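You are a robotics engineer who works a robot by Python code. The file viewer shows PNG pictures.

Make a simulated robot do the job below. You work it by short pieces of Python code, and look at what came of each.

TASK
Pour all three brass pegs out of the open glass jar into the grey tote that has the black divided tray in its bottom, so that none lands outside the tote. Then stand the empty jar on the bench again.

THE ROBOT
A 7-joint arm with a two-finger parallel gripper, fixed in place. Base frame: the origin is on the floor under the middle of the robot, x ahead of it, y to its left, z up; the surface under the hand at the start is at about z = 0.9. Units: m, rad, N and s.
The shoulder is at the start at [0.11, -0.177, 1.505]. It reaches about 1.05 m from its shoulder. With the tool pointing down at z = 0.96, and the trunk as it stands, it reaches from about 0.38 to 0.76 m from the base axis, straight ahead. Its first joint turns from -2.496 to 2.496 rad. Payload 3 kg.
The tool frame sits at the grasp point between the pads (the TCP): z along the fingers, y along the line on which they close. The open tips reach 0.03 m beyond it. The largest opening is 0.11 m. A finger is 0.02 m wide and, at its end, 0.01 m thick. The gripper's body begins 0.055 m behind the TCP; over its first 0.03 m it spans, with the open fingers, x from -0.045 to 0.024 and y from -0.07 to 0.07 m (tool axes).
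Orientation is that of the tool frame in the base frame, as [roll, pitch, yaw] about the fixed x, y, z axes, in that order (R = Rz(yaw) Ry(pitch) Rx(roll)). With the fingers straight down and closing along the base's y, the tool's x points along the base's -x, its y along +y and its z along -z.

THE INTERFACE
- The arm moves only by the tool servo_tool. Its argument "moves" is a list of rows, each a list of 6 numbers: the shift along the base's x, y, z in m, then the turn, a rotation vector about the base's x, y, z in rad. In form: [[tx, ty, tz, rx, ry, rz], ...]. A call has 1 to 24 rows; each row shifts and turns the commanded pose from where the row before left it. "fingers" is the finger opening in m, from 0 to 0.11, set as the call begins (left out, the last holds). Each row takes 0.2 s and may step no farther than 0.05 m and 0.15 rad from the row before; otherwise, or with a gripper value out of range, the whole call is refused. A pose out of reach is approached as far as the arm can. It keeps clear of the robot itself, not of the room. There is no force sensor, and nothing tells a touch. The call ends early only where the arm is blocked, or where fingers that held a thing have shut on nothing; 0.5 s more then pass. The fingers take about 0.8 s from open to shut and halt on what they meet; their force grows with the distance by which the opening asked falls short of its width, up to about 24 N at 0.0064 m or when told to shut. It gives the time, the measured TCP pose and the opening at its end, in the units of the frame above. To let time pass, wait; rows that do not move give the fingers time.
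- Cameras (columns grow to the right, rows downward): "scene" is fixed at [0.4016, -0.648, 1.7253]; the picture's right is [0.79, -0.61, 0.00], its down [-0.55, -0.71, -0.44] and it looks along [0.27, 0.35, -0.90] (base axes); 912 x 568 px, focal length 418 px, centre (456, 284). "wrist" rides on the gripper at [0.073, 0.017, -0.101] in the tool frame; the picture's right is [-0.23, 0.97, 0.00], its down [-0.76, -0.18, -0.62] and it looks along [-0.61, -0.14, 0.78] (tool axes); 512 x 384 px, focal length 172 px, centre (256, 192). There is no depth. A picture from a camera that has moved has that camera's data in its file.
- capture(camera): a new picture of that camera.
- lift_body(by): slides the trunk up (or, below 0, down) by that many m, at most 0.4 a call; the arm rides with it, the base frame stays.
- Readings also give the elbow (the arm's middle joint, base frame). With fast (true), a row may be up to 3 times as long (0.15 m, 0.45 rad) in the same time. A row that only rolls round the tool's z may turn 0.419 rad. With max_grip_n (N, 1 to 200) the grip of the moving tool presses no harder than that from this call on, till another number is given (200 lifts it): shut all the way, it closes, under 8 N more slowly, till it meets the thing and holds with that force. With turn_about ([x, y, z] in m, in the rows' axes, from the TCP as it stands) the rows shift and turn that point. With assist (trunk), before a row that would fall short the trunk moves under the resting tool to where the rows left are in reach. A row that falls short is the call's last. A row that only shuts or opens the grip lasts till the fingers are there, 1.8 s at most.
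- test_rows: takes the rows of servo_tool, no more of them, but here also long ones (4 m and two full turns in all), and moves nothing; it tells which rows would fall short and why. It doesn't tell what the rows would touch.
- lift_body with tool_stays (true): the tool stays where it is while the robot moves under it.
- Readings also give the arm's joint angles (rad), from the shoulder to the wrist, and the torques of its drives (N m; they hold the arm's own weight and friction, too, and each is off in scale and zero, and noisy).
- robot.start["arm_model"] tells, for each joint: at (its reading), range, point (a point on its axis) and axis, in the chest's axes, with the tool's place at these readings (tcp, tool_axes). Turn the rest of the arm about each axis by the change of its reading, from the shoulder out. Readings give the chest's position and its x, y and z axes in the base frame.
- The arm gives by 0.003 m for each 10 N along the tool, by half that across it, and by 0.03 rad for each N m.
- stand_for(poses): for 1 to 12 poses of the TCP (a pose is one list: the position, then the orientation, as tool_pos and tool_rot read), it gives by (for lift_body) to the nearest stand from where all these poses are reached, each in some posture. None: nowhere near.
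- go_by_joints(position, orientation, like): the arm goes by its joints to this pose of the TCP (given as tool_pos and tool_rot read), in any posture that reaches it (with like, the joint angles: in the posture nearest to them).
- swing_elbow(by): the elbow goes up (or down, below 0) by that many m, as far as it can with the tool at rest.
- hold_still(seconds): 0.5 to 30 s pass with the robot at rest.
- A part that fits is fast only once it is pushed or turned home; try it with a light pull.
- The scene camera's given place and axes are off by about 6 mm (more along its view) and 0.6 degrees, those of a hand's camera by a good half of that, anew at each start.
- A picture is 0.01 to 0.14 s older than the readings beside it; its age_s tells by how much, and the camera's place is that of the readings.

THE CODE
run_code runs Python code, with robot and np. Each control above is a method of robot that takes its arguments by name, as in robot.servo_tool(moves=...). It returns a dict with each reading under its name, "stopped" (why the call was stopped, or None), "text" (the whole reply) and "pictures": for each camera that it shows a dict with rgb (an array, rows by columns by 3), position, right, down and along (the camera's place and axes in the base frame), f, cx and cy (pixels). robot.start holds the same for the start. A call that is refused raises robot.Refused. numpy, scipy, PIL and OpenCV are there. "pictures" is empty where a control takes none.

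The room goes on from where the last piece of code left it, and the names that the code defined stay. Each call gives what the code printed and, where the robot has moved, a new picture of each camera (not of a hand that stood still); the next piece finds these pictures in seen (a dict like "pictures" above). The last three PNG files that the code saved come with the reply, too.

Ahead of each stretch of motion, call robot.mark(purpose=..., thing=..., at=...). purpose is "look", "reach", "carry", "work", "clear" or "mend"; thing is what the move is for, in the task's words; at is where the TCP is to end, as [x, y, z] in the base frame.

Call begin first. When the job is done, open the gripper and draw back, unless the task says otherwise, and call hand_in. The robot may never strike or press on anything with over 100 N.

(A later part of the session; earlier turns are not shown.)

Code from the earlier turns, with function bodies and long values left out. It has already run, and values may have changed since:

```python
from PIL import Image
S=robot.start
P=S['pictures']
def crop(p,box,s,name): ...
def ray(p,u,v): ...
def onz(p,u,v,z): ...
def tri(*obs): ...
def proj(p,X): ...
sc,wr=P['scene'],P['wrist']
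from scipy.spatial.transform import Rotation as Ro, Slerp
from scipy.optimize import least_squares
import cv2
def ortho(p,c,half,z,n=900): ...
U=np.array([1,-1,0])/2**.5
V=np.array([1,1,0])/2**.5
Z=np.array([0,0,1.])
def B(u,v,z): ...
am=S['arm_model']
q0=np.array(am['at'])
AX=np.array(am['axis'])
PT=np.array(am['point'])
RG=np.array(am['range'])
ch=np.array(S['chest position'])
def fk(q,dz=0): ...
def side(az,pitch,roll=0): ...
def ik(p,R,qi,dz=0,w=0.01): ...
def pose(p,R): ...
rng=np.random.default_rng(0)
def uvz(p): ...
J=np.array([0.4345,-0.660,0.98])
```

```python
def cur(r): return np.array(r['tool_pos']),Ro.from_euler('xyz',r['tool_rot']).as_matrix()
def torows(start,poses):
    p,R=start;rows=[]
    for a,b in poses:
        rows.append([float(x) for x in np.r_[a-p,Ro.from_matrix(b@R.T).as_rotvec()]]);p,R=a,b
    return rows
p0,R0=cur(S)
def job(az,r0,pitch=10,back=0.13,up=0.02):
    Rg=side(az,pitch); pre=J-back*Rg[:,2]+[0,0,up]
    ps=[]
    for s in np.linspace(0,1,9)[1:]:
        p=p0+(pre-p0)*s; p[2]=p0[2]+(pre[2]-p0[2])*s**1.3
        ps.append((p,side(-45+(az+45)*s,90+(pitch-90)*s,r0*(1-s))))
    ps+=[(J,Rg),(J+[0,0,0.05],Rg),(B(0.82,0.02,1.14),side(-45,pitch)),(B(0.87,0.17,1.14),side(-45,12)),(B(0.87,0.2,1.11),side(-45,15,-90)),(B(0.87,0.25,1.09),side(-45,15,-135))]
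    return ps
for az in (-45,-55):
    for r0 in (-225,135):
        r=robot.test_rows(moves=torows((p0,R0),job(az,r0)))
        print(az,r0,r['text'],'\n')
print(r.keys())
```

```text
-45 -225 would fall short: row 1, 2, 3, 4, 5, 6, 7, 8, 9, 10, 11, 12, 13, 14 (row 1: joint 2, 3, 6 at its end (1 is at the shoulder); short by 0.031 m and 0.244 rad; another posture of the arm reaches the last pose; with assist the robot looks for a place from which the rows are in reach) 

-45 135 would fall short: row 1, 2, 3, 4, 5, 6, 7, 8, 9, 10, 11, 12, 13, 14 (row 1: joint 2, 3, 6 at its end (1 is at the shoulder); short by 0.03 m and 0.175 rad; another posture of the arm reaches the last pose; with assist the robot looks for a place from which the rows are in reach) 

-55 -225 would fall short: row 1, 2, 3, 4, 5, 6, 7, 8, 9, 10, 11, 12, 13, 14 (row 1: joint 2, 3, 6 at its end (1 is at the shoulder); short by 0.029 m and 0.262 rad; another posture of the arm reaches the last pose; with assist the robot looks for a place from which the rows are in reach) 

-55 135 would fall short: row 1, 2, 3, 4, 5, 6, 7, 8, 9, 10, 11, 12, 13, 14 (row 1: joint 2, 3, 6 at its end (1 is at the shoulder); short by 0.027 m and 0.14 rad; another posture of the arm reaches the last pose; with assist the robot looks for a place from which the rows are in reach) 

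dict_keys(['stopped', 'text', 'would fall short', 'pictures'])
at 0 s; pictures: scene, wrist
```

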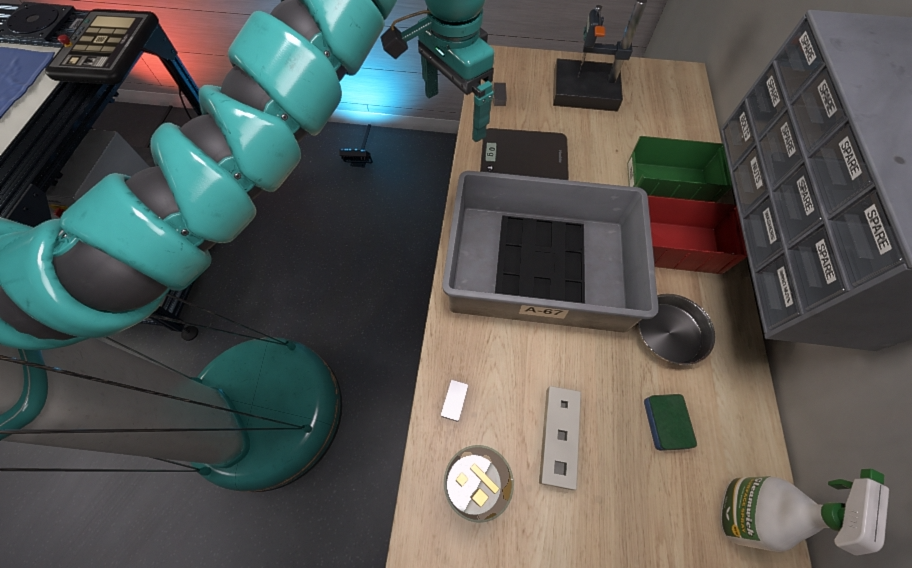

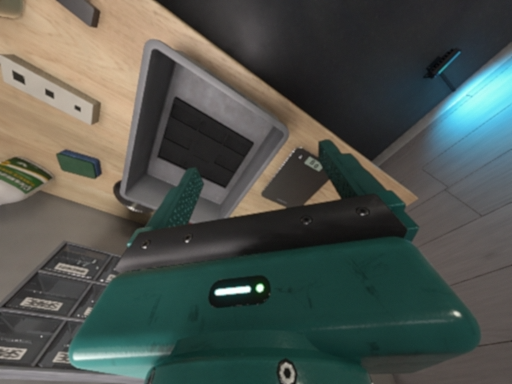

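```python
SC=np.linalg.norm(AX,axis=1)
def opt_path(qa,pe,Re,qe,N=12,zmin=None,margin=0.12):
    qa=np.clip(qa,RG[:,0],RG[:,1])
    X0=np.array([qa+(qe-qa)*s for s in np.linspace(0,1,N+1)[1:]])
    pa,Ra,_=fk(qa)
    def f(x):
        Q=np.vstack([qa,x.reshape(N,7)]); F=[fk(q) for q in Q]
        Pp=np.array([a[0] for a in F]); W=uvz(Pp)
        r=[(np.diff(Q,axis=0)*SC).ravel()*0.5,np.diff(Pp,axis=0).ravel()*8,np.diff(Pp,2,axis=0).ravel()*15]
        r.append(np.concatenate([Ro.from_matrix(F[i+1][1]@F[i][1].T).as_rotvec() for i in range(N)])*1.0)
        r.append((Pp[-1]-pe)*200); r.append(Ro.from_matrix(F[-1][1]@Re.T).as_rotvec()*50)
        zm=np.interp(W[:,1],[-0.16,0.05],[1.02,1.17])
        r.append(np.maximum(0,zm-W[:,2])*30)
        r.append((np.maximum(0,margin-(Q[1:]-RG[:,0])*SC)+np.maximum(0,margin-(RG[:,1]-Q[1:])*SC)).ravel()*2)
        return np.concatenate(r)
    r=least_squares(f,X0.ravel(),max_nfev=25)
    return r.x.reshape(N,7)
az,pitch=-45,10
Rg=side(az,pitch); pre=J-0.13*Rg[:,2]+[0,0,0.02]
tail=[(J,Rg),(J+[0,0,0.05],Rg),(B(0.82,0.02,1.14),side(-45,pitch)),(B(0.87,0.17,1.14),side(-45,12)),(B(0.87,0.2,1.11),side(-45,15,-90)),(B(0.87,0.25,1.09),side(-45,15,-135))]
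cands={}
import time
for nm,qi in dict(A=[2.3,0.2,-0.55,-0.25,-0.3,0.3,2.4],Bb=[1.22,-0.04,-0.13,0.46,-2.39,0.2,-1.03],C=[2.0,-0.13,-0.22,0.58,0.98,-0.5,1.9],D=[0.8,-0.03,0.3,0.42,2.3,-0.3,1.0]).items():
    t=time.time()
    qe,e=ik(pre,Rg,np.array(qi),0,0.005)
    Q=opt_path(q0,pre,Rg,qe)
    ps=[fk(q)[:2] for q in Q]; ps[-1]=(pre,Rg); cands[nm]=(Q,ps)
    print(nm,round(time.time()-t,1))
    for q,(a,b) in zip(Q,ps): print('  ',q.round(2),uvz(a).round(2),'z',uvz(b[:,2]).round(2),'x',uvz(b[:,0]).round(2))
    print(robot.test_rows(moves=torows((p0,R0),ps+tail))['text'])
im=sc['rgb'].copy()
for i,x in enumerate(fk(q0)[2]):
    u=proj(sc,x); cv2.circle(im,(int(u[0]),int(u[1])),4,(255,0,0),-1); cv2.putText(im,str(i+1),(int(u[0])+5,int(u[1])),0,0.7,(255,255,0),2)
Image.fromarray(im).save('a.png')
```

```text
A 7.3
   [ 1.14  0.62 -0.54  0.08  0.5  -0.65  0.43] [0.71 0.29 1.25] z [-0.1   0.19 -0.98] x [-0.88 -0.47 -0.  ]
   [ 1.3   0.61 -0.56  0.06  0.57 -0.61  0.59] [0.74 0.23 1.23] z [-0.12  0.3  -0.95] x [-0.98 -0.19  0.06]
   [ 1.45  0.61 -0.57  0.03  0.64 -0.55  0.72] [0.76 0.18 1.21] z [-0.08  0.4  -0.91] x [-0.98  0.11  0.14]
   [ 1.57  0.61 -0.57 -0.    0.69 -0.49  0.84] [0.78 0.12 1.19] z [ 0.    0.47 -0.88] x [-0.89  0.41  0.21]
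   [ 1.66  0.61 -0.57 -0.05  0.74 -0.42  0.96] [0.8  0.07 1.17] z [ 0.13  0.5  -0.86] x [-0.7   0.66  0.28]
   [ 1.72  0.62 -0.57 -0.09  0.78 -0.34  1.1 ] [0.81 0.02 1.14] z [ 0.28  0.46 -0.84] x [-0.43  0.85  0.31]
   [ 1.72  0.62 -0.58 -0.15  0.78 -0.22  1.29] [ 0.81 -0.03  1.12] z [ 0.45  0.3  -0.84] x [-0.1   0.95  0.29]
   [ 1.66  0.61 -0.58 -0.22  0.63 -0.05  1.66] [ 0.8  -0.06  1.09] z [ 0.63  0.08 -0.77] x [0.21 0.94 0.27]
   [ 1.67  0.55 -0.58 -0.26  0.39  0.12  2.04] [ 0.78 -0.09  1.07] z [ 0.79  0.04 -0.61] x [0.33 0.82 0.47]
   [ 1.83  0.45 -0.59 -0.28  0.19  0.26  2.22] [ 0.74 -0.12  1.05] z [ 0.91  0.07 -0.42] x [0.29 0.61 0.74]
   [ 2.04  0.34 -0.6  -0.28 -0.04  0.34  2.32] [ 0.7  -0.14  1.03] z [ 0.97  0.05 -0.25] x [0.22 0.32 0.92]
   [ 2.28  0.25 -0.59 -0.29 -0.23  0.37  2.41] [ 0.65 -0.16  1.02] z [ 0.98  0.   -0.17] x [0.17 0.   0.98]
would fall short: row 4, 5, 6, 7, 8, 9, 10, 11, 12, 13, 14, 15, 16, 17 (row 4: joint 3, 6 at its end (1 is at the shoulder); short by 0.025 m and 0.122 rad; another posture of the arm reaches the last pose; with assist the robot looks for a place from which the rows are in reach)
Bb 4.8
   [ 0.97  0.63 -0.53  0.08  0.18 -0.66  0.14] [0.73 0.31 1.25] z [ 0.12 -0.02 -0.99] x [-0.7  -0.71 -0.07]
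   [ 1.01  0.6  -0.54  0.08 -0.05 -0.65  0.05] [0.78 0.26 1.23] z [ 0.23 -0.12 -0.97] x [-0.69 -0.72 -0.07]
   [ 1.05  0.55 -0.57  0.1  -0.34 -0.65 -0.04] [0.82 0.22 1.21] z [ 0.32 -0.22 -0.92] x [-0.69 -0.72 -0.07]
   [ 1.08  0.48 -0.6   0.14 -0.72 -0.66 -0.18] [0.85 0.17 1.2 ] z [ 0.39 -0.32 -0.87] x [-0.71 -0.7  -0.06]
   [ 0.99  0.38 -0.58  0.23 -1.21 -0.65 -0.46] [0.86 0.12 1.18] z [ 0.46 -0.41 -0.79] x [-0.75 -0.66 -0.1 ]
   [ 0.84  0.3  -0.52  0.33 -1.53 -0.54 -0.7 ] [0.86 0.07 1.17] z [ 0.63 -0.51 -0.59] x [-0.72 -0.67 -0.19]
   [ 0.76  0.22 -0.47  0.39 -1.65 -0.38 -0.79] [0.84 0.03 1.15] z [ 0.77 -0.57 -0.28] x [-0.63 -0.75 -0.2 ]
   [ 0.79  0.14 -0.42  0.41 -1.73 -0.22 -0.81] [ 0.82 -0.02  1.12] z [ 0.86 -0.51  0.02] x [-0.51 -0.86 -0.03]
   [ 0.88  0.08 -0.36  0.42 -1.85 -0.08 -0.82] [ 0.78 -0.06  1.1 ] z [ 0.92 -0.36  0.19] x [-0.4  -0.87  0.29]
   [ 0.99  0.03 -0.29  0.42 -2.01  0.03 -0.86] [ 0.74 -0.09  1.07] z [ 0.97 -0.17  0.19] x [-0.26 -0.71  0.65]
   [ 1.09 -0.01 -0.21  0.43 -2.2   0.11 -0.93] [ 0.69 -0.13  1.05] z [ 1.   -0.04  0.05] x [-0.06 -0.4   0.91]
   [ 1.18 -0.03 -0.12  0.45 -2.38  0.18 -1.  ] [ 0.65 -0.16  1.02] z [ 0.98  0.   -0.17] x [0.17 0.   0.98]
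would fall short: row 15, 16, 17, 18 (row 15: joint 5 at its end (1 is at the shoulder); short by 0.153 m and 0.0 rad; another posture of the arm reaches the last pose; with assist the robot looks for a place from which the rows are in reach)
C 4.3
   [ 1.12  0.61 -0.52  0.1   0.58 -0.65  0.38] [0.7  0.31 1.26] z [-0.15  0.29 -0.95] x [-0.84 -0.54 -0.03]
   [ 1.29  0.52 -0.53  0.13  0.68 -0.64  0.5 ] [0.72 0.27 1.25] z [-0.26  0.54 -0.8 ] x [-0.93 -0.36  0.06]
   [ 1.42  0.42 -0.53  0.17  0.73 -0.64  0.61] [0.74 0.24 1.23] z [-0.28  0.76 -0.59] x [-0.96 -0.21  0.19]
   [ 1.53  0.32 -0.52  0.2   0.78 -0.64  0.7 ] [0.76 0.2  1.22] z [-0.22  0.92 -0.32] x [-0.93 -0.1   0.35]
   [ 1.59  0.21 -0.49  0.25  0.87 -0.66  0.8 ] [0.77 0.15 1.2 ] z [-0.07  1.   -0.04] x [-0.86 -0.04  0.5 ]
   [ 1.59  0.12 -0.44  0.33  1.01 -0.66  0.97] [0.77 0.11 1.19] z [0.17 0.97 0.15] x [-0.79  0.04  0.62]
   [ 1.62  0.05 -0.41  0.41  1.06 -0.65  1.16] [0.76 0.06 1.17] z [0.43 0.88 0.2 ] x [-0.66  0.15  0.73]
   [ 1.68 -0.01 -0.39  0.47  1.04 -0.64  1.32] [0.74 0.02 1.15] z [0.64 0.75 0.18] x [-0.49  0.22  0.84]
   [ 1.74 -0.06 -0.37  0.52  1.02 -0.63  1.46] [ 0.72 -0.03  1.12] z [0.81 0.58 0.11] x [-0.3   0.24  0.92]
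   [ 1.81 -0.09 -0.33  0.55  1.   -0.6   1.58] [ 0.7  -0.07  1.09] z [0.92 0.39 0.03] x [-0.11  0.2   0.97]
   [ 1.9  -0.13 -0.3   0.57  0.96 -0.57  1.7 ] [ 0.67 -0.12  1.06] z [ 0.98  0.19 -0.07] x [0.05 0.12 0.99]
   [ 1.99 -0.15 -0.28  0.59  0.89 -0.55  1.79] [ 0.65 -0.16  1.02] z [ 0.98  0.   -0.17] x [0.17 0.   0.98]
would fall short: row 16, 17 (row 16: joint 3, 7 at its end (1 is at the shoulder); short by 0.021 m and 0.0 rad; another posture of the arm reaches the last pose; with assist the robot looks for a place from which the rows are in reach)
D 5.7
   [ 1.13  0.59 -0.51  0.1   0.64 -0.65  0.28] [0.7  0.31 1.26] z [-0.21  0.34 -0.91] x [-0.8  -0.6  -0.04]
   [ 1.28  0.5  -0.5   0.13  0.8  -0.64  0.31] [0.72 0.28 1.25] z [-0.36  0.62 -0.7 ] x [-0.87 -0.5   0.  ]
   [ 1.38  0.39 -0.47  0.15  0.94 -0.65  0.34] [0.73 0.24 1.24] z [-0.4   0.83 -0.38] x [-0.91 -0.4   0.09]
   [ 1.42  0.29 -0.41  0.2   1.12 -0.66  0.42] [0.74 0.2  1.22] z [-0.33  0.94 -0.04] x [-0.93 -0.31  0.19]
   [ 1.34  0.21 -0.28  0.28  1.43 -0.65  0.62] [0.74 0.16 1.21] z [-0.14  0.97  0.2 ] x [-0.94 -0.2   0.28]
   [ 1.29  0.16 -0.16  0.32  1.69 -0.6   0.78] [0.73 0.11 1.19] z [0.08 0.94 0.34] x [-0.91 -0.07  0.41]
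   [ 1.24  0.12 -0.04  0.35  1.91 -0.52  0.9 ] [0.72 0.06 1.17] z [0.32 0.86 0.41] x [-0.83  0.04  0.56]
   [ 1.2   0.08  0.07  0.38  2.11 -0.43  0.98] [0.71 0.02 1.15] z [0.54 0.73 0.41] x [-0.69  0.11  0.72]
   [ 1.15  0.04  0.18  0.39  2.27 -0.34  1.05] [ 0.7  -0.03  1.12] z [0.75 0.57 0.34] x [-0.51  0.15  0.85]
   [ 1.1  -0.    0.28  0.4   2.43 -0.24  1.11] [ 0.68 -0.07  1.09] z [0.9  0.39 0.21] x [-0.29  0.14  0.95]
   [ 1.03 -0.04  0.37  0.4   2.59 -0.15  1.18] [ 0.66 -0.12  1.05] z [0.98 0.2  0.03] x [-0.05  0.09  0.99]
   [ 0.93 -0.07  0.46  0.39  2.75 -0.06  1.28] [ 0.65 -0.16  1.02] z [ 0.98  0.   -0.17] x [0.17 0.   0.98]
would fall short: row 16, 17 (row 16: joint 3, 7 at its end (1 is at the shoulder); short by 0.023 m and 0.0 rad; another posture of the arm reaches the last pose; with assist the robot looks for a place from which the rows are in reach)
at 0 s; pictures: scene, wrist, a.png
```

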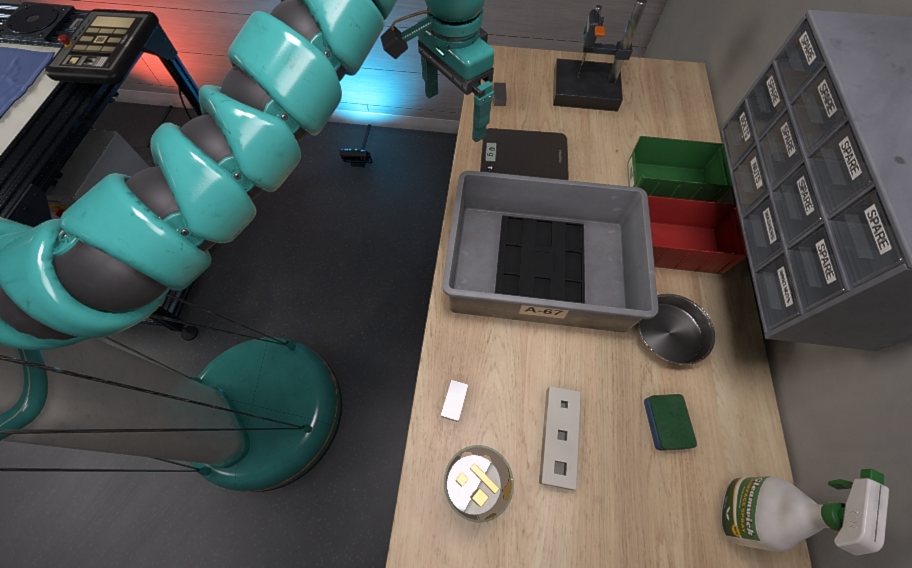

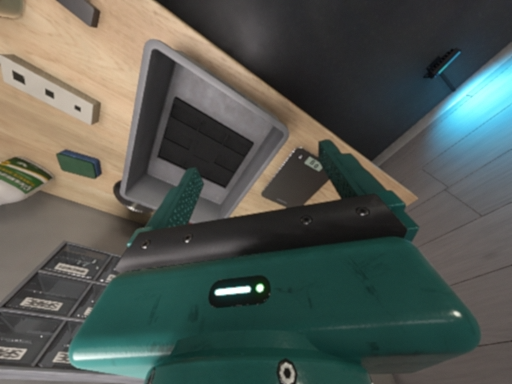

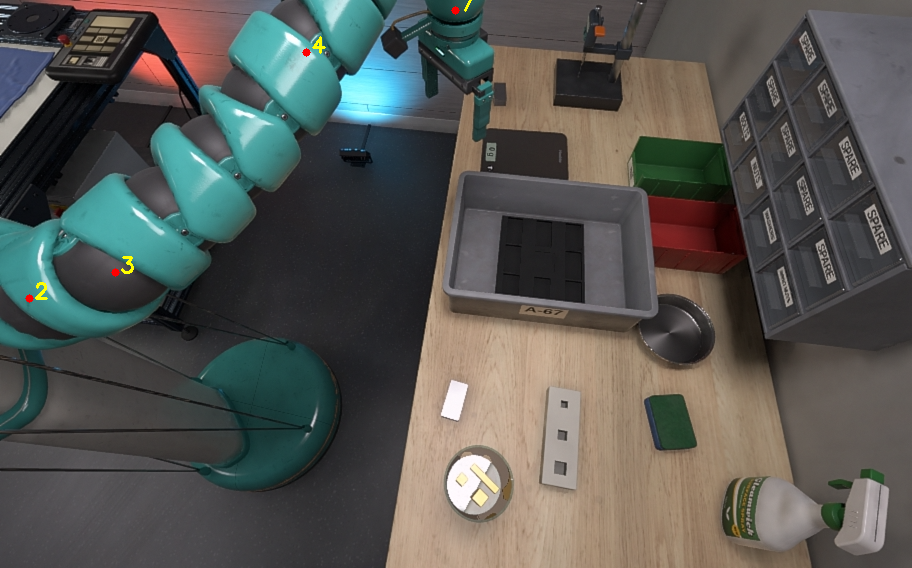

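```python
UA=AX/SC[:,None]
rot=lambda a,t:Ro.from_rotvec(a*t).as_matrix()
piv=[(0,PT[0],UA[0])]
def chain(j,n,start,d):
    ds=[rot(UA[j],q0[j]*k)@d for k in range(n+1)]
    A=np.stack([d,sum(ds[1:n])],1); x,res,_,_=np.linalg.lstsq(A,PT[j]-start,rcond=None)
    print('joint',j+1,'lead,spacing',x,'res',np.sqrt(res))
    p=start+x[0]*d
    for k in range(n):
        piv.append((j,p.copy(),UA[j])); p=p+x[1]*ds[k+1]
    return ds[n]
d=chain(1,3,PT[0],UA[0]); d=chain(2,2,PT[1],d); d=chain(3,4,PT[2],d); print(d,UA[4])
piv.append((4,PT[4],UA[4])); d=chain(5,3,PT[4],UA[4]); print(d,UA[6]); piv.append((6,PT[6],UA[6]))
def rod(a,t):
    K=np.array([[0,-a[2],a[1]],[a[2],0,-a[0]],[-a[1],a[0],0]]); return np.eye(3)+np.sin(t)*K+(1-np.cos(t))*K@K
fk_old=fk
def fk(q,dz=0):
    R=np.eye(3);t=np.zeros(3);pts=[]
    for j,p,a in piv:
        pts.append(R@p+t); Ri=rod(a,q[j]-q0[j]); t=t+R@(p-Ri@p);R=R@Ri
    o=ch+[0,0,dz]
    return R@np.array(am['tcp'])+t+o,R@np.array(am['tool_axes']).T,np.array(pts)+o
for az in (-30,-45):
  Rg=side(az,10); pre=J-0.12*Rg[:,2]+[0,0,0.02]
  for qi in ([2.0,-0.13,-0.22,0.58,0.98,-0.5,1.9],[0.8,-0.03,0.3,0.42,2.3,-0.3,1.0],[2.1,0.2,-0.55,-0.12,-0.3,0.2,2.6]):
    q,e=ik(pre,Rg,np.array(qi),0,0.005)
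    print('az',az,'pre',uvz(pre),q.round(2),round(e,4),'elbow',uvz(fk(q)[2][9]).round(2))
    print('   joint path',[tuple(uvz(fk(q0+(q-q0)*s)[0]).round(2).tolist()) for s in np.linspace(0,1,7)])
    way=[(pre,Rg),(J,Rg),(J+[0,0,0.06],Rg),(B(0.82,0.02,1.14),side(-35,10)),(B(0.87,0.17,1.14),side(-25,12)),(B(0.87,0.2,1.11),side(-25,15,-90)),(B(0.87,0.25,1.09),side(-25,15,-135))]
    for (a,Ra),(b,Rb) in zip(way,way[1:]):
        sl=Slerp([0,1],Ro.from_matrix([Ra,Rb])); em=0
        for s in np.linspace(0,1,9)[1:]:
            q,e=ik(a+(b-a)*s,sl(s).as_matrix(),q,0,0.02); em=max(em,e)
        print('     ',q.round(2),round(em,3),'elbow',uvz(fk(q)[2][9]).round(2),'wrist',uvz(fk(q)[2][11]).round(2))
```

```text
joint 2 lead,spacing [0.0851 0.0651] res [0.]
joint 3 lead,spacing [0.0653 0.0651] res [0.]
joint 4 lead,spacing [0.066  0.0649] res [0.]
[0.8518 0.2081 0.4808] [0.852  0.2079 0.4805]
joint 6 lead,spacing [0.0591 0.0652] res [0.0001]
[ 0.0054 -0.0015 -1.    ] [ 0.0056 -0.0015 -1.    ]
az -30 pre [ 0.6598 -0.19    1.0208] [ 1.75 -0.07 -0.23  0.54  0.9  -0.51  1.9 ] 0.0 elbow [ 0.32 -0.07  1.  ]
   joint path [(0.68, 0.34, 1.28), (0.74, 0.32, 1.26), (0.8, 0.24, 1.24), (0.84, 0.12, 1.2), (0.83, -0.01, 1.14), (0.77, -0.13, 1.07), (0.66, -0.19, 1.02)]
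      [ 1.62  0.01 -0.29  0.42  0.76 -0.39  1.76] 0.0 elbow [ 0.39 -0.07  1.01] wrist [ 0.47 -0.17  1.02]
      [ 1.54  0.01 -0.3   0.47  0.65 -0.43  1.94] 0.0 elbow [ 0.4  -0.07  1.03] wrist [ 0.47 -0.17  1.06]
      [ 0.9   0.05 -0.43  0.53 -0.07 -0.33  2.33] 0.0 elbow [0.42 0.07 1.09] wrist [0.51 0.01 1.15]
      [ 0.84  0.12 -0.44  0.42 -0.2  -0.27  2.49] 0.0 elbow [0.45 0.11 1.11] wrist [0.56 0.09 1.17]
      [ 0.56  0.15 -0.15  0.42 -0.11 -0.28  1.38] 0.0 elbow [0.47 0.08 1.07] wrist [0.57 0.1  1.14]
      [ 0.36  0.17 -0.03  0.39 -0.17 -0.25  0.89] 0.0 elbow [0.47 0.09 1.07] wrist [0.57 0.14 1.13]
az -30 pre [ 0.6598 -0.19    1.0208] [ 1.1  -0.08  0.63  0.48  2.53 -0.08  1.77] 0.0001 elbow [ 0.22 -0.26  1.09]
   joint path [(0.68, 0.34, 1.28), (0.79, 0.34, 1.31), (0.91, 0.2, 1.29), (0.94, -0.01, 1.22), (0.86, -0.17, 1.15), (0.76, -0.22, 1.1), (0.66, -0.19, 1.02)]
      [ 0.62 -0.02  0.51  0.36  2.43 -0.07  1.71] 0.0 elbow [ 0.34 -0.24  1.05] wrist [ 0.46 -0.23  1.03]
      [ 0.66 -0.03  0.63  0.4   2.1  -0.05  2.28] 0.001 elbow [ 0.34 -0.26  1.1 ] wrist [ 0.46 -0.24  1.09]
      [ 0.73  0.06 -0.03  0.54  0.13 -0.32  3.  ] 0.003 elbow [ 0.42 -0.03  1.05] wrist [ 0.51 -0.03  1.13]
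      [ 0.54  0.14 -0.06  0.45  0.03 -0.3   3.  ] 0.0 elbow [0.47 0.05 1.07] wrist [0.57 0.07 1.15]
      [ 0.23  0.14  0.22  0.42  0.13 -0.28  1.87] 0.0 elbow [0.49 0.02 1.08] wrist [0.58 0.08 1.14]
      [-0.    0.15  0.32  0.37  0.06 -0.24  1.32] 0.0 elbow [0.49 0.04 1.09] wrist [0.58 0.12 1.13]
az -30 pre [ 0.6598 -0.19    1.0208] [ 2.46  0.39 -0.47 -0.3  -1.2   0.46  3.  ] 1.0436 elbow [ 0.38 -0.33  1.12]
   joint path [(0.68, 0.34, 1.28), (0.87, 0.2, 1.19), (0.97, -0.01, 1.11), (0.98, -0.19, 1.03), (0.91, -0.27, 0.96), (0.81, -0.26, 0.93), (0.7, -0.2, 0.97)]
      [ 2.38  0.41 -0.63 -0.3  -0.64  0.37  3.  ] 0.963 elbow [ 0.45 -0.27  1.16] wrist [ 0.49 -0.25  1.04]
      [ 2.34  0.43 -0.63 -0.3  -0.63  0.42  3.  ] 0.697 elbow [ 0.46 -0.27  1.17] wrist [ 0.5  -0.25  1.05]
      [ 1.72  0.49 -0.63 -0.3  -0.02  0.49  3.  ] 1.253 elbow [ 0.56 -0.11  1.2 ] wrist [ 0.6  -0.08  1.09]
      [ 1.14  0.62 -0.63 -0.3   0.71  0.32  3.  ] 1.22 elbow [0.58 0.08 1.3 ] wrist [0.64 0.11 1.19]
      [ 1.11  0.63 -0.63 -0.3   0.66  0.27  1.53] 0.732 elbow [0.58 0.09 1.31] wrist [0.64 0.11 1.2 ]
      [ 1.01  0.63 -0.63 -0.3   0.84  0.26  0.64] 0.543 elbow [0.56 0.13 1.3 ] wrist [0.62 0.16 1.2 ]
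az -45 pre [ 0.6558 -0.1595  1.0208] [ 1.41 -0.12 -0.31  0.58  0.64 -0.38  1.96] 0.0 elbow [0.29 0.01 1.01]
   joint path [(0.68, 0.34, 1.28), (0.72, 0.36, 1.26), (0.79, 0.33, 1.25), (0.84, 0.23, 1.22), (0.85, 0.09, 1.15), (0.78, -0.06, 1.08), (0.66, -0.16, 1.02)]
      [ 1.47 -0.02 -0.32  0.44  0.6  -0.28  1.85] 0.0 elbow [ 0.38 -0.02  1.01] wrist [ 0.46 -0.11  1.02]
      [ 1.38 -0.02 -0.37  0.5   0.4  -0.33  2.02] 0.0 elbow [ 0.39 -0.01  1.04] wrist [ 0.47 -0.11  1.07]
      [ 0.92  0.05 -0.48  0.53 -0.09 -0.33  2.25] 0.0 elbow [0.42 0.08 1.1 ] wrist [0.51 0.01 1.16]
      [ 0.89  0.12 -0.48  0.42 -0.22 -0.27  2.43] 0.0 elbow [0.45 0.11 1.12] wrist [0.56 0.09 1.17]
      [ 0.6   0.15 -0.2   0.42 -0.14 -0.28  1.32] 0.0 elbow [0.46 0.09 1.08] wrist [0.57 0.1  1.14]
      [ 0.4   0.17 -0.07  0.39 -0.2  -0.25  0.84] 0.0 elbow [0.47 0.1  1.07] wrist [0.57 0.14 1.13]
az -45 pre [ 0.6558 -0.1595  1.0208] [ 1.04 -0.12  0.63  0.56  2.86  0.13  1.43] 0.0118 elbow [ 0.22 -0.23  1.08]
   joint path [(0.68, 0.34, 1.28), (0.79, 0.36, 1.34), (0.92, 0.2, 1.36), (0.93, -0.03, 1.31), (0.85, -0.18, 1.24), (0.75, -0.21, 1.17), (0.66, -0.16, 1.02)]
      [ 0.54 -0.05  0.5   0.41  2.79  0.1   1.4 ] 0.0 elbow [ 0.34 -0.21  1.05] wrist [ 0.45 -0.18  1.03]
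      [ 0.58 -0.06  0.63  0.44  2.86  0.13  1.56] 0.089 elbow [ 0.34 -0.23  1.09] wrist [ 0.45 -0.19  1.08]
      [ 0.26 -0.01  0.63  0.46  2.86  0.2   1.52] 0.411 elbow [ 0.42 -0.16  1.11] wrist [ 0.51 -0.07  1.12]
      [-0.27  0.04  0.63  0.32  2.86  0.14  1.51] 0.446 elbow [ 0.49 -0.05  1.12] wrist [0.58 0.04 1.12]
      [-0.43  0.04  0.63  0.27  2.86  0.14 -0.04] 0.448 elbow [ 0.49 -0.02  1.12] wrist [0.58 0.07 1.11]
      [ 0.58  0.16 -0.25  0.37  2.82  0.23 -2.5 ] 0.435 elbow [0.46 0.12 1.08] wrist [0.57 0.15 1.13]
az -45 pre [ 0.6558 -0.1595  1.0208] [ 2.46  0.35 -0.45 -0.3  -1.12  0.47  2.98] 1.2935 elbow [ 0.38 -0.3   1.09]
   joint path [(0.68, 0.34, 1.28), (0.87, 0.2, 1.18), (0.97, -0.0, 1.09), (0.96, -0.17, 1.0), (0.9, -0.25, 0.92), (0.81, -0.23, 0.9), (0.71, -0.18, 0.96)]
      [ 2.45  0.35 -0.63 -0.3  -0.49  0.38  2.8 ] 1.203 elbow [ 0.44 -0.24  1.12] wrist [ 0.48 -0.2   1.02]
      [ 2.34  0.4  -0.63 -0.3  -0.48  0.43  2.96] 0.819 elbow [ 0.46 -0.25  1.15] wrist [ 0.5  -0.23  1.04]
      [ 1.72  0.49 -0.63 -0.3  -0.02  0.49  3.  ] 1.253 elbow [ 0.56 -0.11  1.2 ] wrist [ 0.6  -0.08  1.09]
      [ 1.14  0.62 -0.63 -0.3   0.71  0.32  3.  ] 1.22 elbow [0.58 0.08 1.3 ] wrist [0.64 0.11 1.19]
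      [ 1.11  0.63 -0.63 -0.3   0.66  0.27  1.53] 0.732 elbow [0.58 0.09 1.31] wrist [0.64 0.11 1.2 ]
      [ 1.01  0.63 -0.63 -0.3   0.84  0.26  0.64] 0.543 elbow [0.56 0.13 1.3 ] wrist [0.62 0.16 1.2 ]
at 0 s; pictures: none, as the robot has not moved
```

```python
az,pitch=-35,10
Rg=side(az,pitch); pre=J-0.125*Rg[:,2]+[0,0,0.02]
tail=[(J,Rg),(J+[0,0,0.06],Rg),(B(0.82,0.02,1.14),side(-32,10)),(B(0.87,0.17,1.14),side(-28,12,-30)),(B(0.87,0.2,1.11),side(-28,15,-90)),(B(0.87,0.25,1.09),side(-28,15,-135))]
print('geodesic',np.degrees(Ro.from_matrix(Rg@R0.T).magnitude()))
qe,e=ik(pre,Rg,np.array([1.7,-0.08,-0.25,0.55,0.85,-0.48,1.9]),0,0.005)
Q=opt_path(q0,pre,Rg,qe,margin=0.15)
ps=[fk(q)[:2] for q in Q]; ps[-1]=(pre,Rg)
for q,(a,b) in zip(Q,ps): print('  ',q.round(2),uvz(a).round(2),'z',uvz(b[:,2]).round(2),'x',uvz(b[:,0]).round(2))
rows=np.array(torows((p0,R0),ps)); print(np.linalg.norm(rows[:,:3],axis=1),np.linalg.norm(rows[:,3:],axis=1),np.degrees(np.linalg.norm(rows[:,3:],axis=1).sum()))
print(robot.test_rows(moves=torows((p0,R0),ps+tail))['text'])
sl=Slerp([0,1],Ro.from_matrix([R0,Rg]))
for bulge in (0,0.05,0.1):
    pg=[(p0+(pre-p0)*s**1.2+U*bulge*np.sin(np.pi*s)+Z*0.02*np.sin(np.pi*s),sl(s).as_matrix()) for s in np.linspace(0,1,13)[1:]]
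    print(bulge,robot.test_rows(moves=torows((p0,R0),pg+tail))['text'])
```

```text
geodesic 153.32845575023495
   [ 1.17  0.6  -0.54  0.1   0.59 -0.64  0.32] [0.7  0.31 1.26] z [-0.16  0.32 -0.93] x [-0.82 -0.57 -0.06]
   [ 1.34  0.51 -0.54  0.13  0.7  -0.63  0.38] [0.71 0.27 1.25] z [-0.27  0.58 -0.77] x [-0.9  -0.43 -0.01]
   [ 1.45  0.41 -0.53  0.16  0.78 -0.63  0.44] [0.73 0.24 1.23] z [-0.29  0.79 -0.53] x [-0.95 -0.29  0.09]
   [ 1.53  0.32 -0.51  0.19  0.86 -0.64  0.52] [0.74 0.2  1.22] z [-0.23  0.94 -0.26] x [-0.96 -0.17  0.22]
   [ 1.55  0.22 -0.46  0.25  0.96 -0.65  0.65] [0.74 0.15 1.21] z [-0.08  1.   -0.01] x [-0.93 -0.08  0.36]
   [ 1.54  0.14 -0.42  0.32  1.05 -0.64  0.82] [0.74 0.11 1.19] z [0.12 0.98 0.15] x [-0.87  0.03  0.5 ]
   [ 1.57  0.07 -0.41  0.38  1.05 -0.63  0.98] [0.73 0.06 1.17] z [0.33 0.92 0.21] x [-0.76  0.13  0.64]
   [ 1.62  0.02 -0.41  0.43  1.01 -0.63  1.14] [0.72 0.01 1.14] z [0.53 0.82 0.21] x [-0.61  0.19  0.77]
   [ 1.66 -0.03 -0.42  0.47  0.95 -0.62  1.28] [ 0.71 -0.04  1.12] z [0.71 0.69 0.17] x [-0.42  0.22  0.88]
   [ 1.69 -0.07 -0.42  0.51  0.86 -0.6   1.42] [ 0.69 -0.08  1.08] z [0.85 0.52 0.08] x [-0.22  0.2   0.96]
   [ 1.71 -0.1  -0.43  0.54  0.74 -0.58  1.57] [ 0.67 -0.13  1.05] z [ 0.94  0.35 -0.03] x [-0.01  0.13  0.99]
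   [ 1.72 -0.11 -0.43  0.57  0.59 -0.55  1.72] [ 0.65 -0.18  1.02] z [ 0.97  0.17 -0.17] x [0.17 0.03 0.98]
[0.0388 0.0433 0.0436 0.0442 0.0456 0.0481 0.0515 0.0554 0.058  0.0596
 0.0606 0.0611] [0.4036 0.3671 0.3643 0.3582 0.3368 0.2983 0.2709 0.2656 0.2725 0.2762
 0.276  0.2729] 215.5791398166793
every row is in reach
0 would fall short: row 1, 2, 3, 4, 5, 6, 7, 8, 9, 10, 11, 12, 13, 14, 15, 16, 17, 18 (row 1: joint 2, 6 at its end (1 is at the shoulder); short by 0.025 m and 0.192 rad; another posture of the arm reaches the last pose; with assist the robot looks for a place from which the rows are in reach)
0.05 would fall short: row 1, 2, 3, 4, 5, 6, 7, 8, 9, 10, 11, 12, 13, 14, 15, 16, 17, 18 (row 1: joint 2, 6 at its end (1 is at the shoulder); short by 0.027 m and 0.192 rad; another posture of the arm reaches the last pose; with assist the robot looks for a place from which the rows are in reach)
0.1 would fall short: row 1, 2, 3, 4, 5, 6, 7, 8, 9, 10, 11, 12, 13, 14, 15, 16, 17, 18 (row 1: joint 2, 6 at its end (1 is at the shoulder); short by 0.027 m and 0.157 rad; another posture of the arm reaches the last pose; with assist the robot looks for a place from which the rows are in reach)
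at 0 s; pictures: scene, wrist
```

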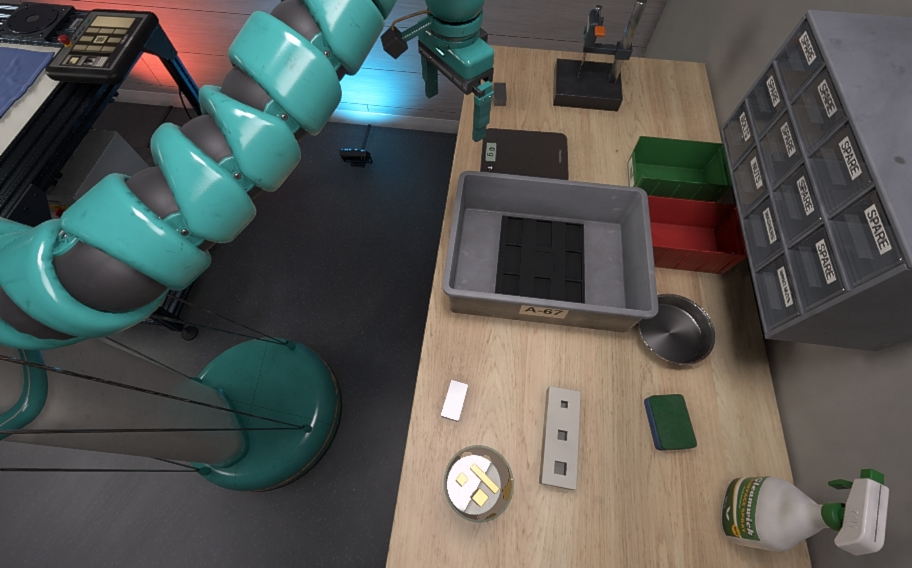

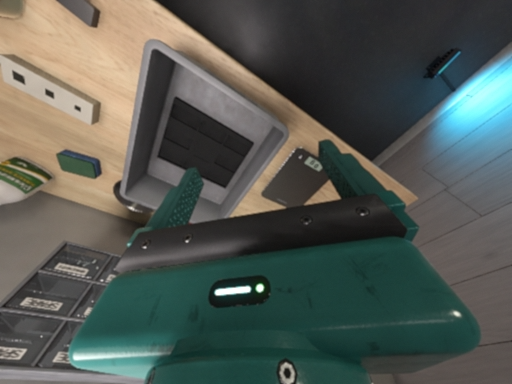

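```python
HP=np.array([[sx*0.01,sy*0.068,z] for sx in(-1,1) for sy in(-1,1) for z in (0.03,-0.01)]+[[x,sy*0.08,z] for x in(-0.045,0.024) for sy in(-1,0,1) for z in(-0.055,-0.11)]+[[0.09,0.017,-0.1],[0.073,0.017,-0.08],[-0.06,0,-0.12]])
def d_jar(X):
    r=np.linalg.norm(X[:,:2]-J[:2],axis=1)-0.052; h=X[:,2]-1.055
    return np.where((r<0)&(h<0),np.maximum(r,h),np.hypot(np.maximum(r,0),np.maximum(h,0)))
def d_box(X,lo,hi):
    W=uvz(X); d=np.maximum(np.array(lo)-W,W-np.array(hi)); return np.linalg.norm(np.maximum(d,0),axis=1)+np.minimum(d.max(1),0)
d_tote=lambda X:d_box(X,(0.67,0.14,0.9),(1.08,0.45,1.03))
d_bench=lambda X:d_box(X,(0.635,-1,0.0),(1.4,1,0.905))
def opt2(Q0,pe,Re,margin=0.12,wr=2.0):
    N=len(Q0); qa=np.clip(q0,RG[:,0],RG[:,1]); cache={}
    def fkc(q):
        k=q.tobytes()
        if k not in cache:
            a,b,c=fk(q); X=a+HP@b.T; cache[k]=(a,b,np.r_[np.maximum(0,0.055-d_jar(X)),np.maximum(0,0.07-d_tote(X))]*30)
        return cache[k]
    def f(x):
        Q=np.vstack([qa,x.reshape(N,7)]); F=[fkc(q) for q in Q]
        Pp=np.array([a[0] for a in F]); Rs=Ro.from_matrix([a[1] for a in F]); dr=(Rs[1:]*Rs[:-1].inv()).as_rotvec()
        r=[(np.diff(Q,axis=0)*SC).ravel()*0.5,np.diff(Pp,axis=0).ravel()*10,np.diff(Pp,2,axis=0).ravel()*20,dr.ravel()*wr,np.diff(dr,axis=0).ravel()*wr]
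        r+=[(Pp[-1]-pe)*200,Ro.from_matrix(F[-1][1]@Re.T).as_rotvec()*50]+[a[2] for a in F]
        r.append((np.maximum(0,margin-(Q[1:]-RG[:,0])*SC)+np.maximum(0,margin-(RG[:,1]-Q[1:])*SC)).ravel()*3)
        return np.concatenate(r)
    return least_squares(f,Q0.ravel(),max_nfev=30).x.reshape(N,7)
def resample(start,poses,dp=0.045,dr=0.148,n=None):
    A=[start]+list(poses); Pp=np.array([a for a,b in A]); Rs=Ro.from_matrix([b for a,b in A])
    c=np.maximum(np.linalg.norm(np.diff(Pp,axis=0),axis=1)/dp,(Rs[1:]*Rs[:-1].inv()).magnitude()/dr)+1e-9
    s=np.r_[0,np.cumsum(c)]; n=n or int(np.ceil(s[-1])); t=np.linspace(0,s[-1],n+1)[1:]; t[-1]=s[-1]
    Rr=Slerp(s,Rs)(t).as_matrix()
    return [(np.array([np.interp(x,s,Pp[:,k]) for k in range(3)]),R) for x,R in zip(t,Rr)]
pre=J-0.13*Rg[:,2]+[0,0,0.02]
Q2=opt2(Q,pre,Rg)
ps=[fk(q)[:2] for q in Q2]; ps[-1]=(pre,Rg)
for q,(a,b) in zip(Q2,ps):
    X=a+HP@b.T; A=fk(q)[2]
    print('  ',q.round(2),uvz(a).round(2),'z',uvz(b[:,2]).round(2),'clear',d_jar(X).min().round(3),d_tote(X).min().round(3),'arm',d_jar(A).min().round(3),d_tote(A).min().round(3),d_bench(A).min().round(3))
print(robot.test_rows(moves=torows((p0,R0),ps+tail))['text'])
reach=resample((p0,R0),ps); print(len(reach))
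if len(reach)<=24: print(robot.test_rows(moves=torows((p0,R0),reach))['text'])
```

```text
[ 1.16  0.59 -0.54  0.1   0.56 -0.65  0.31] [0.7  0.31 1.26] z [-0.15  0.31 -0.94] clear 0.4 0.175 arm 0.413 0.354 0.479
   [ 1.33  0.49 -0.55  0.14  0.62 -0.64  0.35] [0.72 0.27 1.24] z [-0.24  0.57 -0.78] clear 0.335 0.142 arm 0.342 0.314 0.432
   [ 1.45  0.39 -0.54  0.18  0.67 -0.64  0.38] [0.73 0.23 1.22] z [-0.25  0.79 -0.56] clear 0.261 0.117 arm 0.273 0.265 0.367
   [ 1.52  0.28 -0.52  0.23  0.72 -0.66  0.45] [0.74 0.19 1.2 ] z [-0.18  0.94 -0.3 ] clear 0.204 0.097 arm 0.205 0.225 0.304
   [ 1.38  0.19 -0.37  0.33  1.   -0.66  0.65] [0.74 0.15 1.18] z [-0.    1.   -0.08] clear 0.147 0.083 arm 0.14 0.208 0.237
   [ 1.42  0.11 -0.34  0.39  1.1  -0.65  0.8 ] [0.72 0.1  1.17] z [0.21 0.98 0.07] clear 0.113 0.072 arm 0.115 0.214 0.213
   [ 1.5   0.04 -0.35  0.44  1.1  -0.64  0.93] [0.71 0.05 1.15] z [0.42 0.89 0.16] clear 0.071 0.075 arm 0.119 0.234 0.202
   [ 1.57 -0.03 -0.37  0.49  1.09 -0.63  1.07] [ 0.68 -0.    1.13] z [0.62 0.76 0.19] clear 0.083 0.1 arm 0.138 0.265 0.2
   [ 1.64 -0.08 -0.38  0.53  1.04 -0.61  1.2 ] [ 0.66 -0.05  1.11] z [0.79 0.59 0.17] clear 0.068 0.135 arm 0.169 0.3 0.196
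   [ 1.69 -0.12 -0.4   0.56  0.95 -0.59  1.34] [ 0.65 -0.1   1.08] z [0.91 0.41 0.1 ] clear 0.053 0.174 arm 0.198 0.332 0.199
   [ 1.7  -0.13 -0.42  0.57  0.81 -0.56  1.52] [ 0.64 -0.15  1.06] z [ 0.97  0.25 -0.02] clear 0.047 0.213 arm 0.213 0.358 0.198
   [ 1.72 -0.11 -0.42  0.57  0.61 -0.55  1.73] [ 0.65 -0.18  1.02] z [ 0.97  0.17 -0.17] clear 0.066 0.249 arm 0.209 0.363 0.184
every row is in reach
26
at 0 s; pictures: scene, wrist
```

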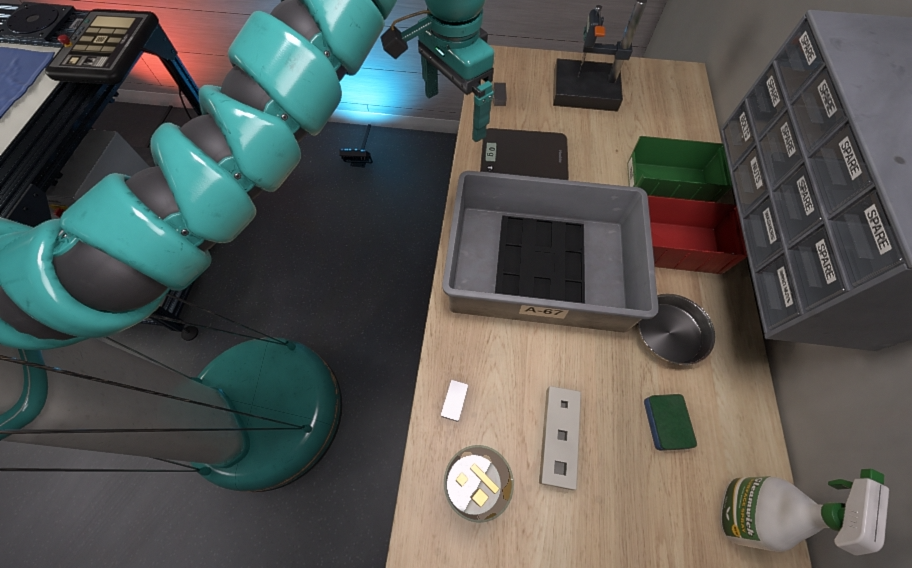

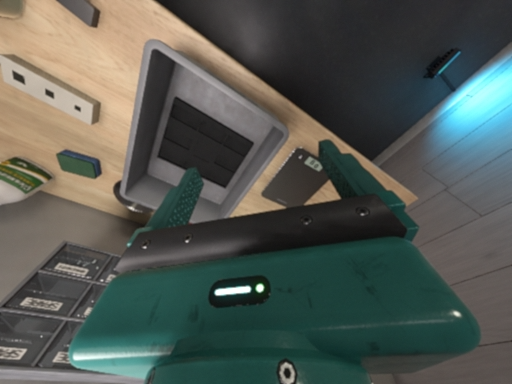

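```python
rows=torows((p0,R0),reach[:24])
t=robot.test_rows(moves=rows); print(t['text'])
assert not t['would fall short']
robot.mark(purpose='reach',thing='open glass jar',at=[float(x) for x in J])
r=robot.servo_tool(moves=rows,fingers=0.11); print(r['text']); print(reach[23][0], fk(np.array(r['joint angles']),r['chest position'][2]-ch[2])[0])
r1=r
```

```text
every row is in reach
Traceback (most recent call last):
  File "code10", line 4, in <module>
    assert not t['would fall short']
               ~^^^^^^^^^^^^^^^^^^^^
KeyError: 'would fall short'
at 0 s; pictures: scene, wrist
```

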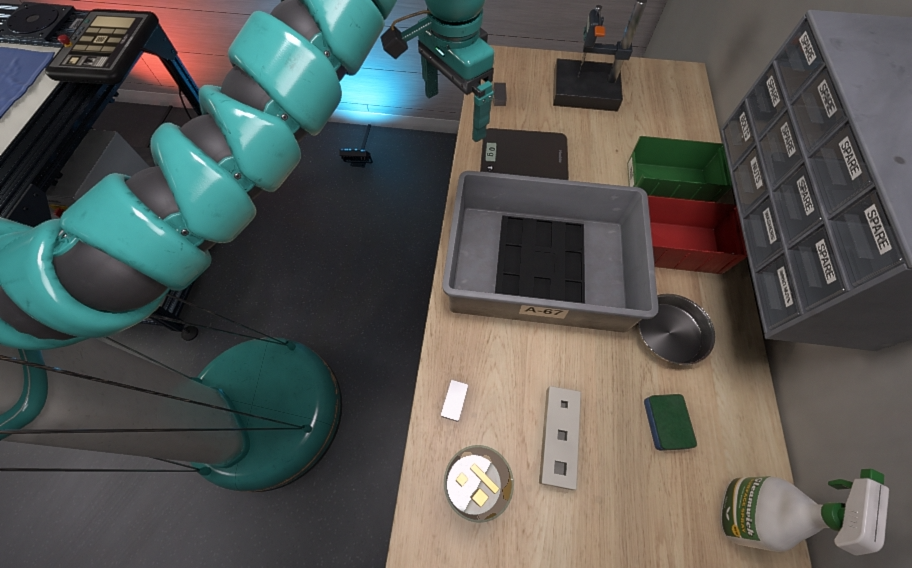

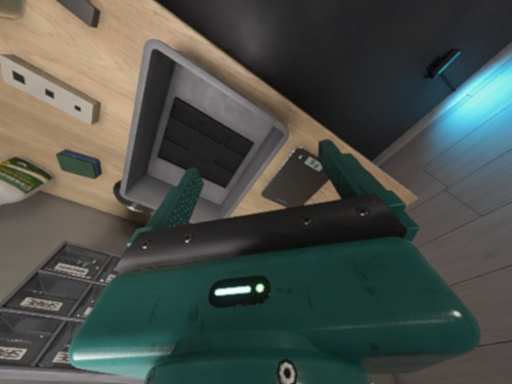

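```python
robot.mark(purpose='reach',thing='open glass jar',at=[float(x) for x in J])
r=robot.servo_tool(moves=rows,fingers=0.11); print(r['text']); print(reach[23][0], fk(np.array(r['joint angles']),r['chest position'][2]-ch[2])[0])
r1=r
```

```text
t: 6.0
tool_pos: [0.3516, -0.5513, 1.0621]
tool_rot: [1.58, -1.367, 1.039]
finger_gap: 0.1101
joint angles: [1.642, -0.113, -0.223, 0.571, 1.082, -0.476, 1.677]
joint torques: [-0.73, 4.01, -2.8, 4.12, 1.83, 0.29, 0.12]
elbow: [0.179, -0.2285, 0.9981]
joints allow a turn about the tool's z of: [1.571, -4.887]
trunk travel left (down, up): [-0.812, 0.078]
chest position: [-0.0001, -0.0015, 1.4208]
chest axes: [[1.0, 0.0, -0.0005], [0.0, 1.0, 0.0018], [0.0005, -0.0018, 1.0]]
[ 0.3538 -0.5527  1.059 ] [ 0.3514 -0.55    1.0658]
at 6 s; pictures: scene, wrist
```

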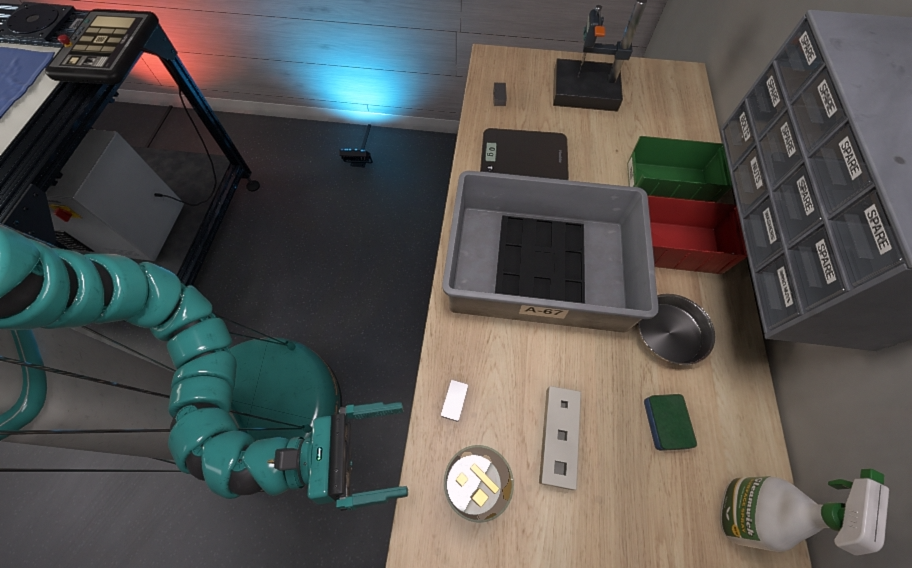

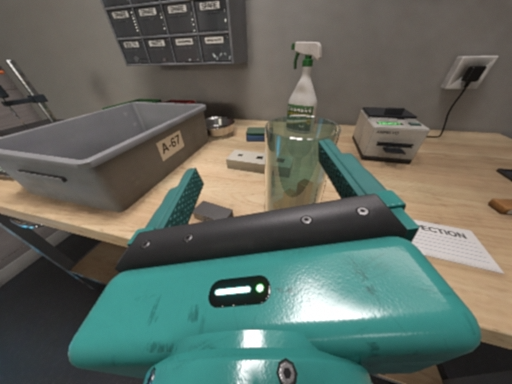

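```python
s1,w1=seen['scene'],seen['wrist']
def circ(c,r,z,n=90):
    a=np.linspace(0,2*np.pi,n); return np.stack([c[0]+r*np.cos(a),c[1]+r*np.sin(a),np.full(n,z)],1)
def overlay(p,box,s,name,sets):
    im=np.array(Image.fromarray(p['rgb']).crop(box).resize(((box[2]-box[0])*s,(box[3]-box[1])*s),Image.BICUBIC))
    for X,col in sets:
        for u in (proj(p,np.atleast_2d(X))-box[:2])*s: cv2.circle(im,(int(round(u[0])),int(round(u[1]))),2,col,-1)
    Image.fromarray(im).save(name)
def fingers(r):
    p,R=cur(r); g=r['finger_gap']/2
    return p+np.array([[sx*0.01,sy*g,z] for sx in(-1,1) for sy in(-1,1) for z in np.linspace(-0.05,0.03,9)])@R.T
overlay(w1,(170,100,370,230),6,'a.png',[(circ(J,0.051,1.05),(255,0,0)),(circ(J,0.051,0.98),(0,0,255)),(fingers(r1),(255,255,0))])
overlay(s1,(290,380,530,540),5,'b.png',[(circ(J,0.051,1.05),(255,0,0)),(fingers(r1),(255,255,0))])
crop(w1,(245,105,365,215),9,'c.png')
```

```text
at 6 s; pictures: a.png, b.png, c.png
```

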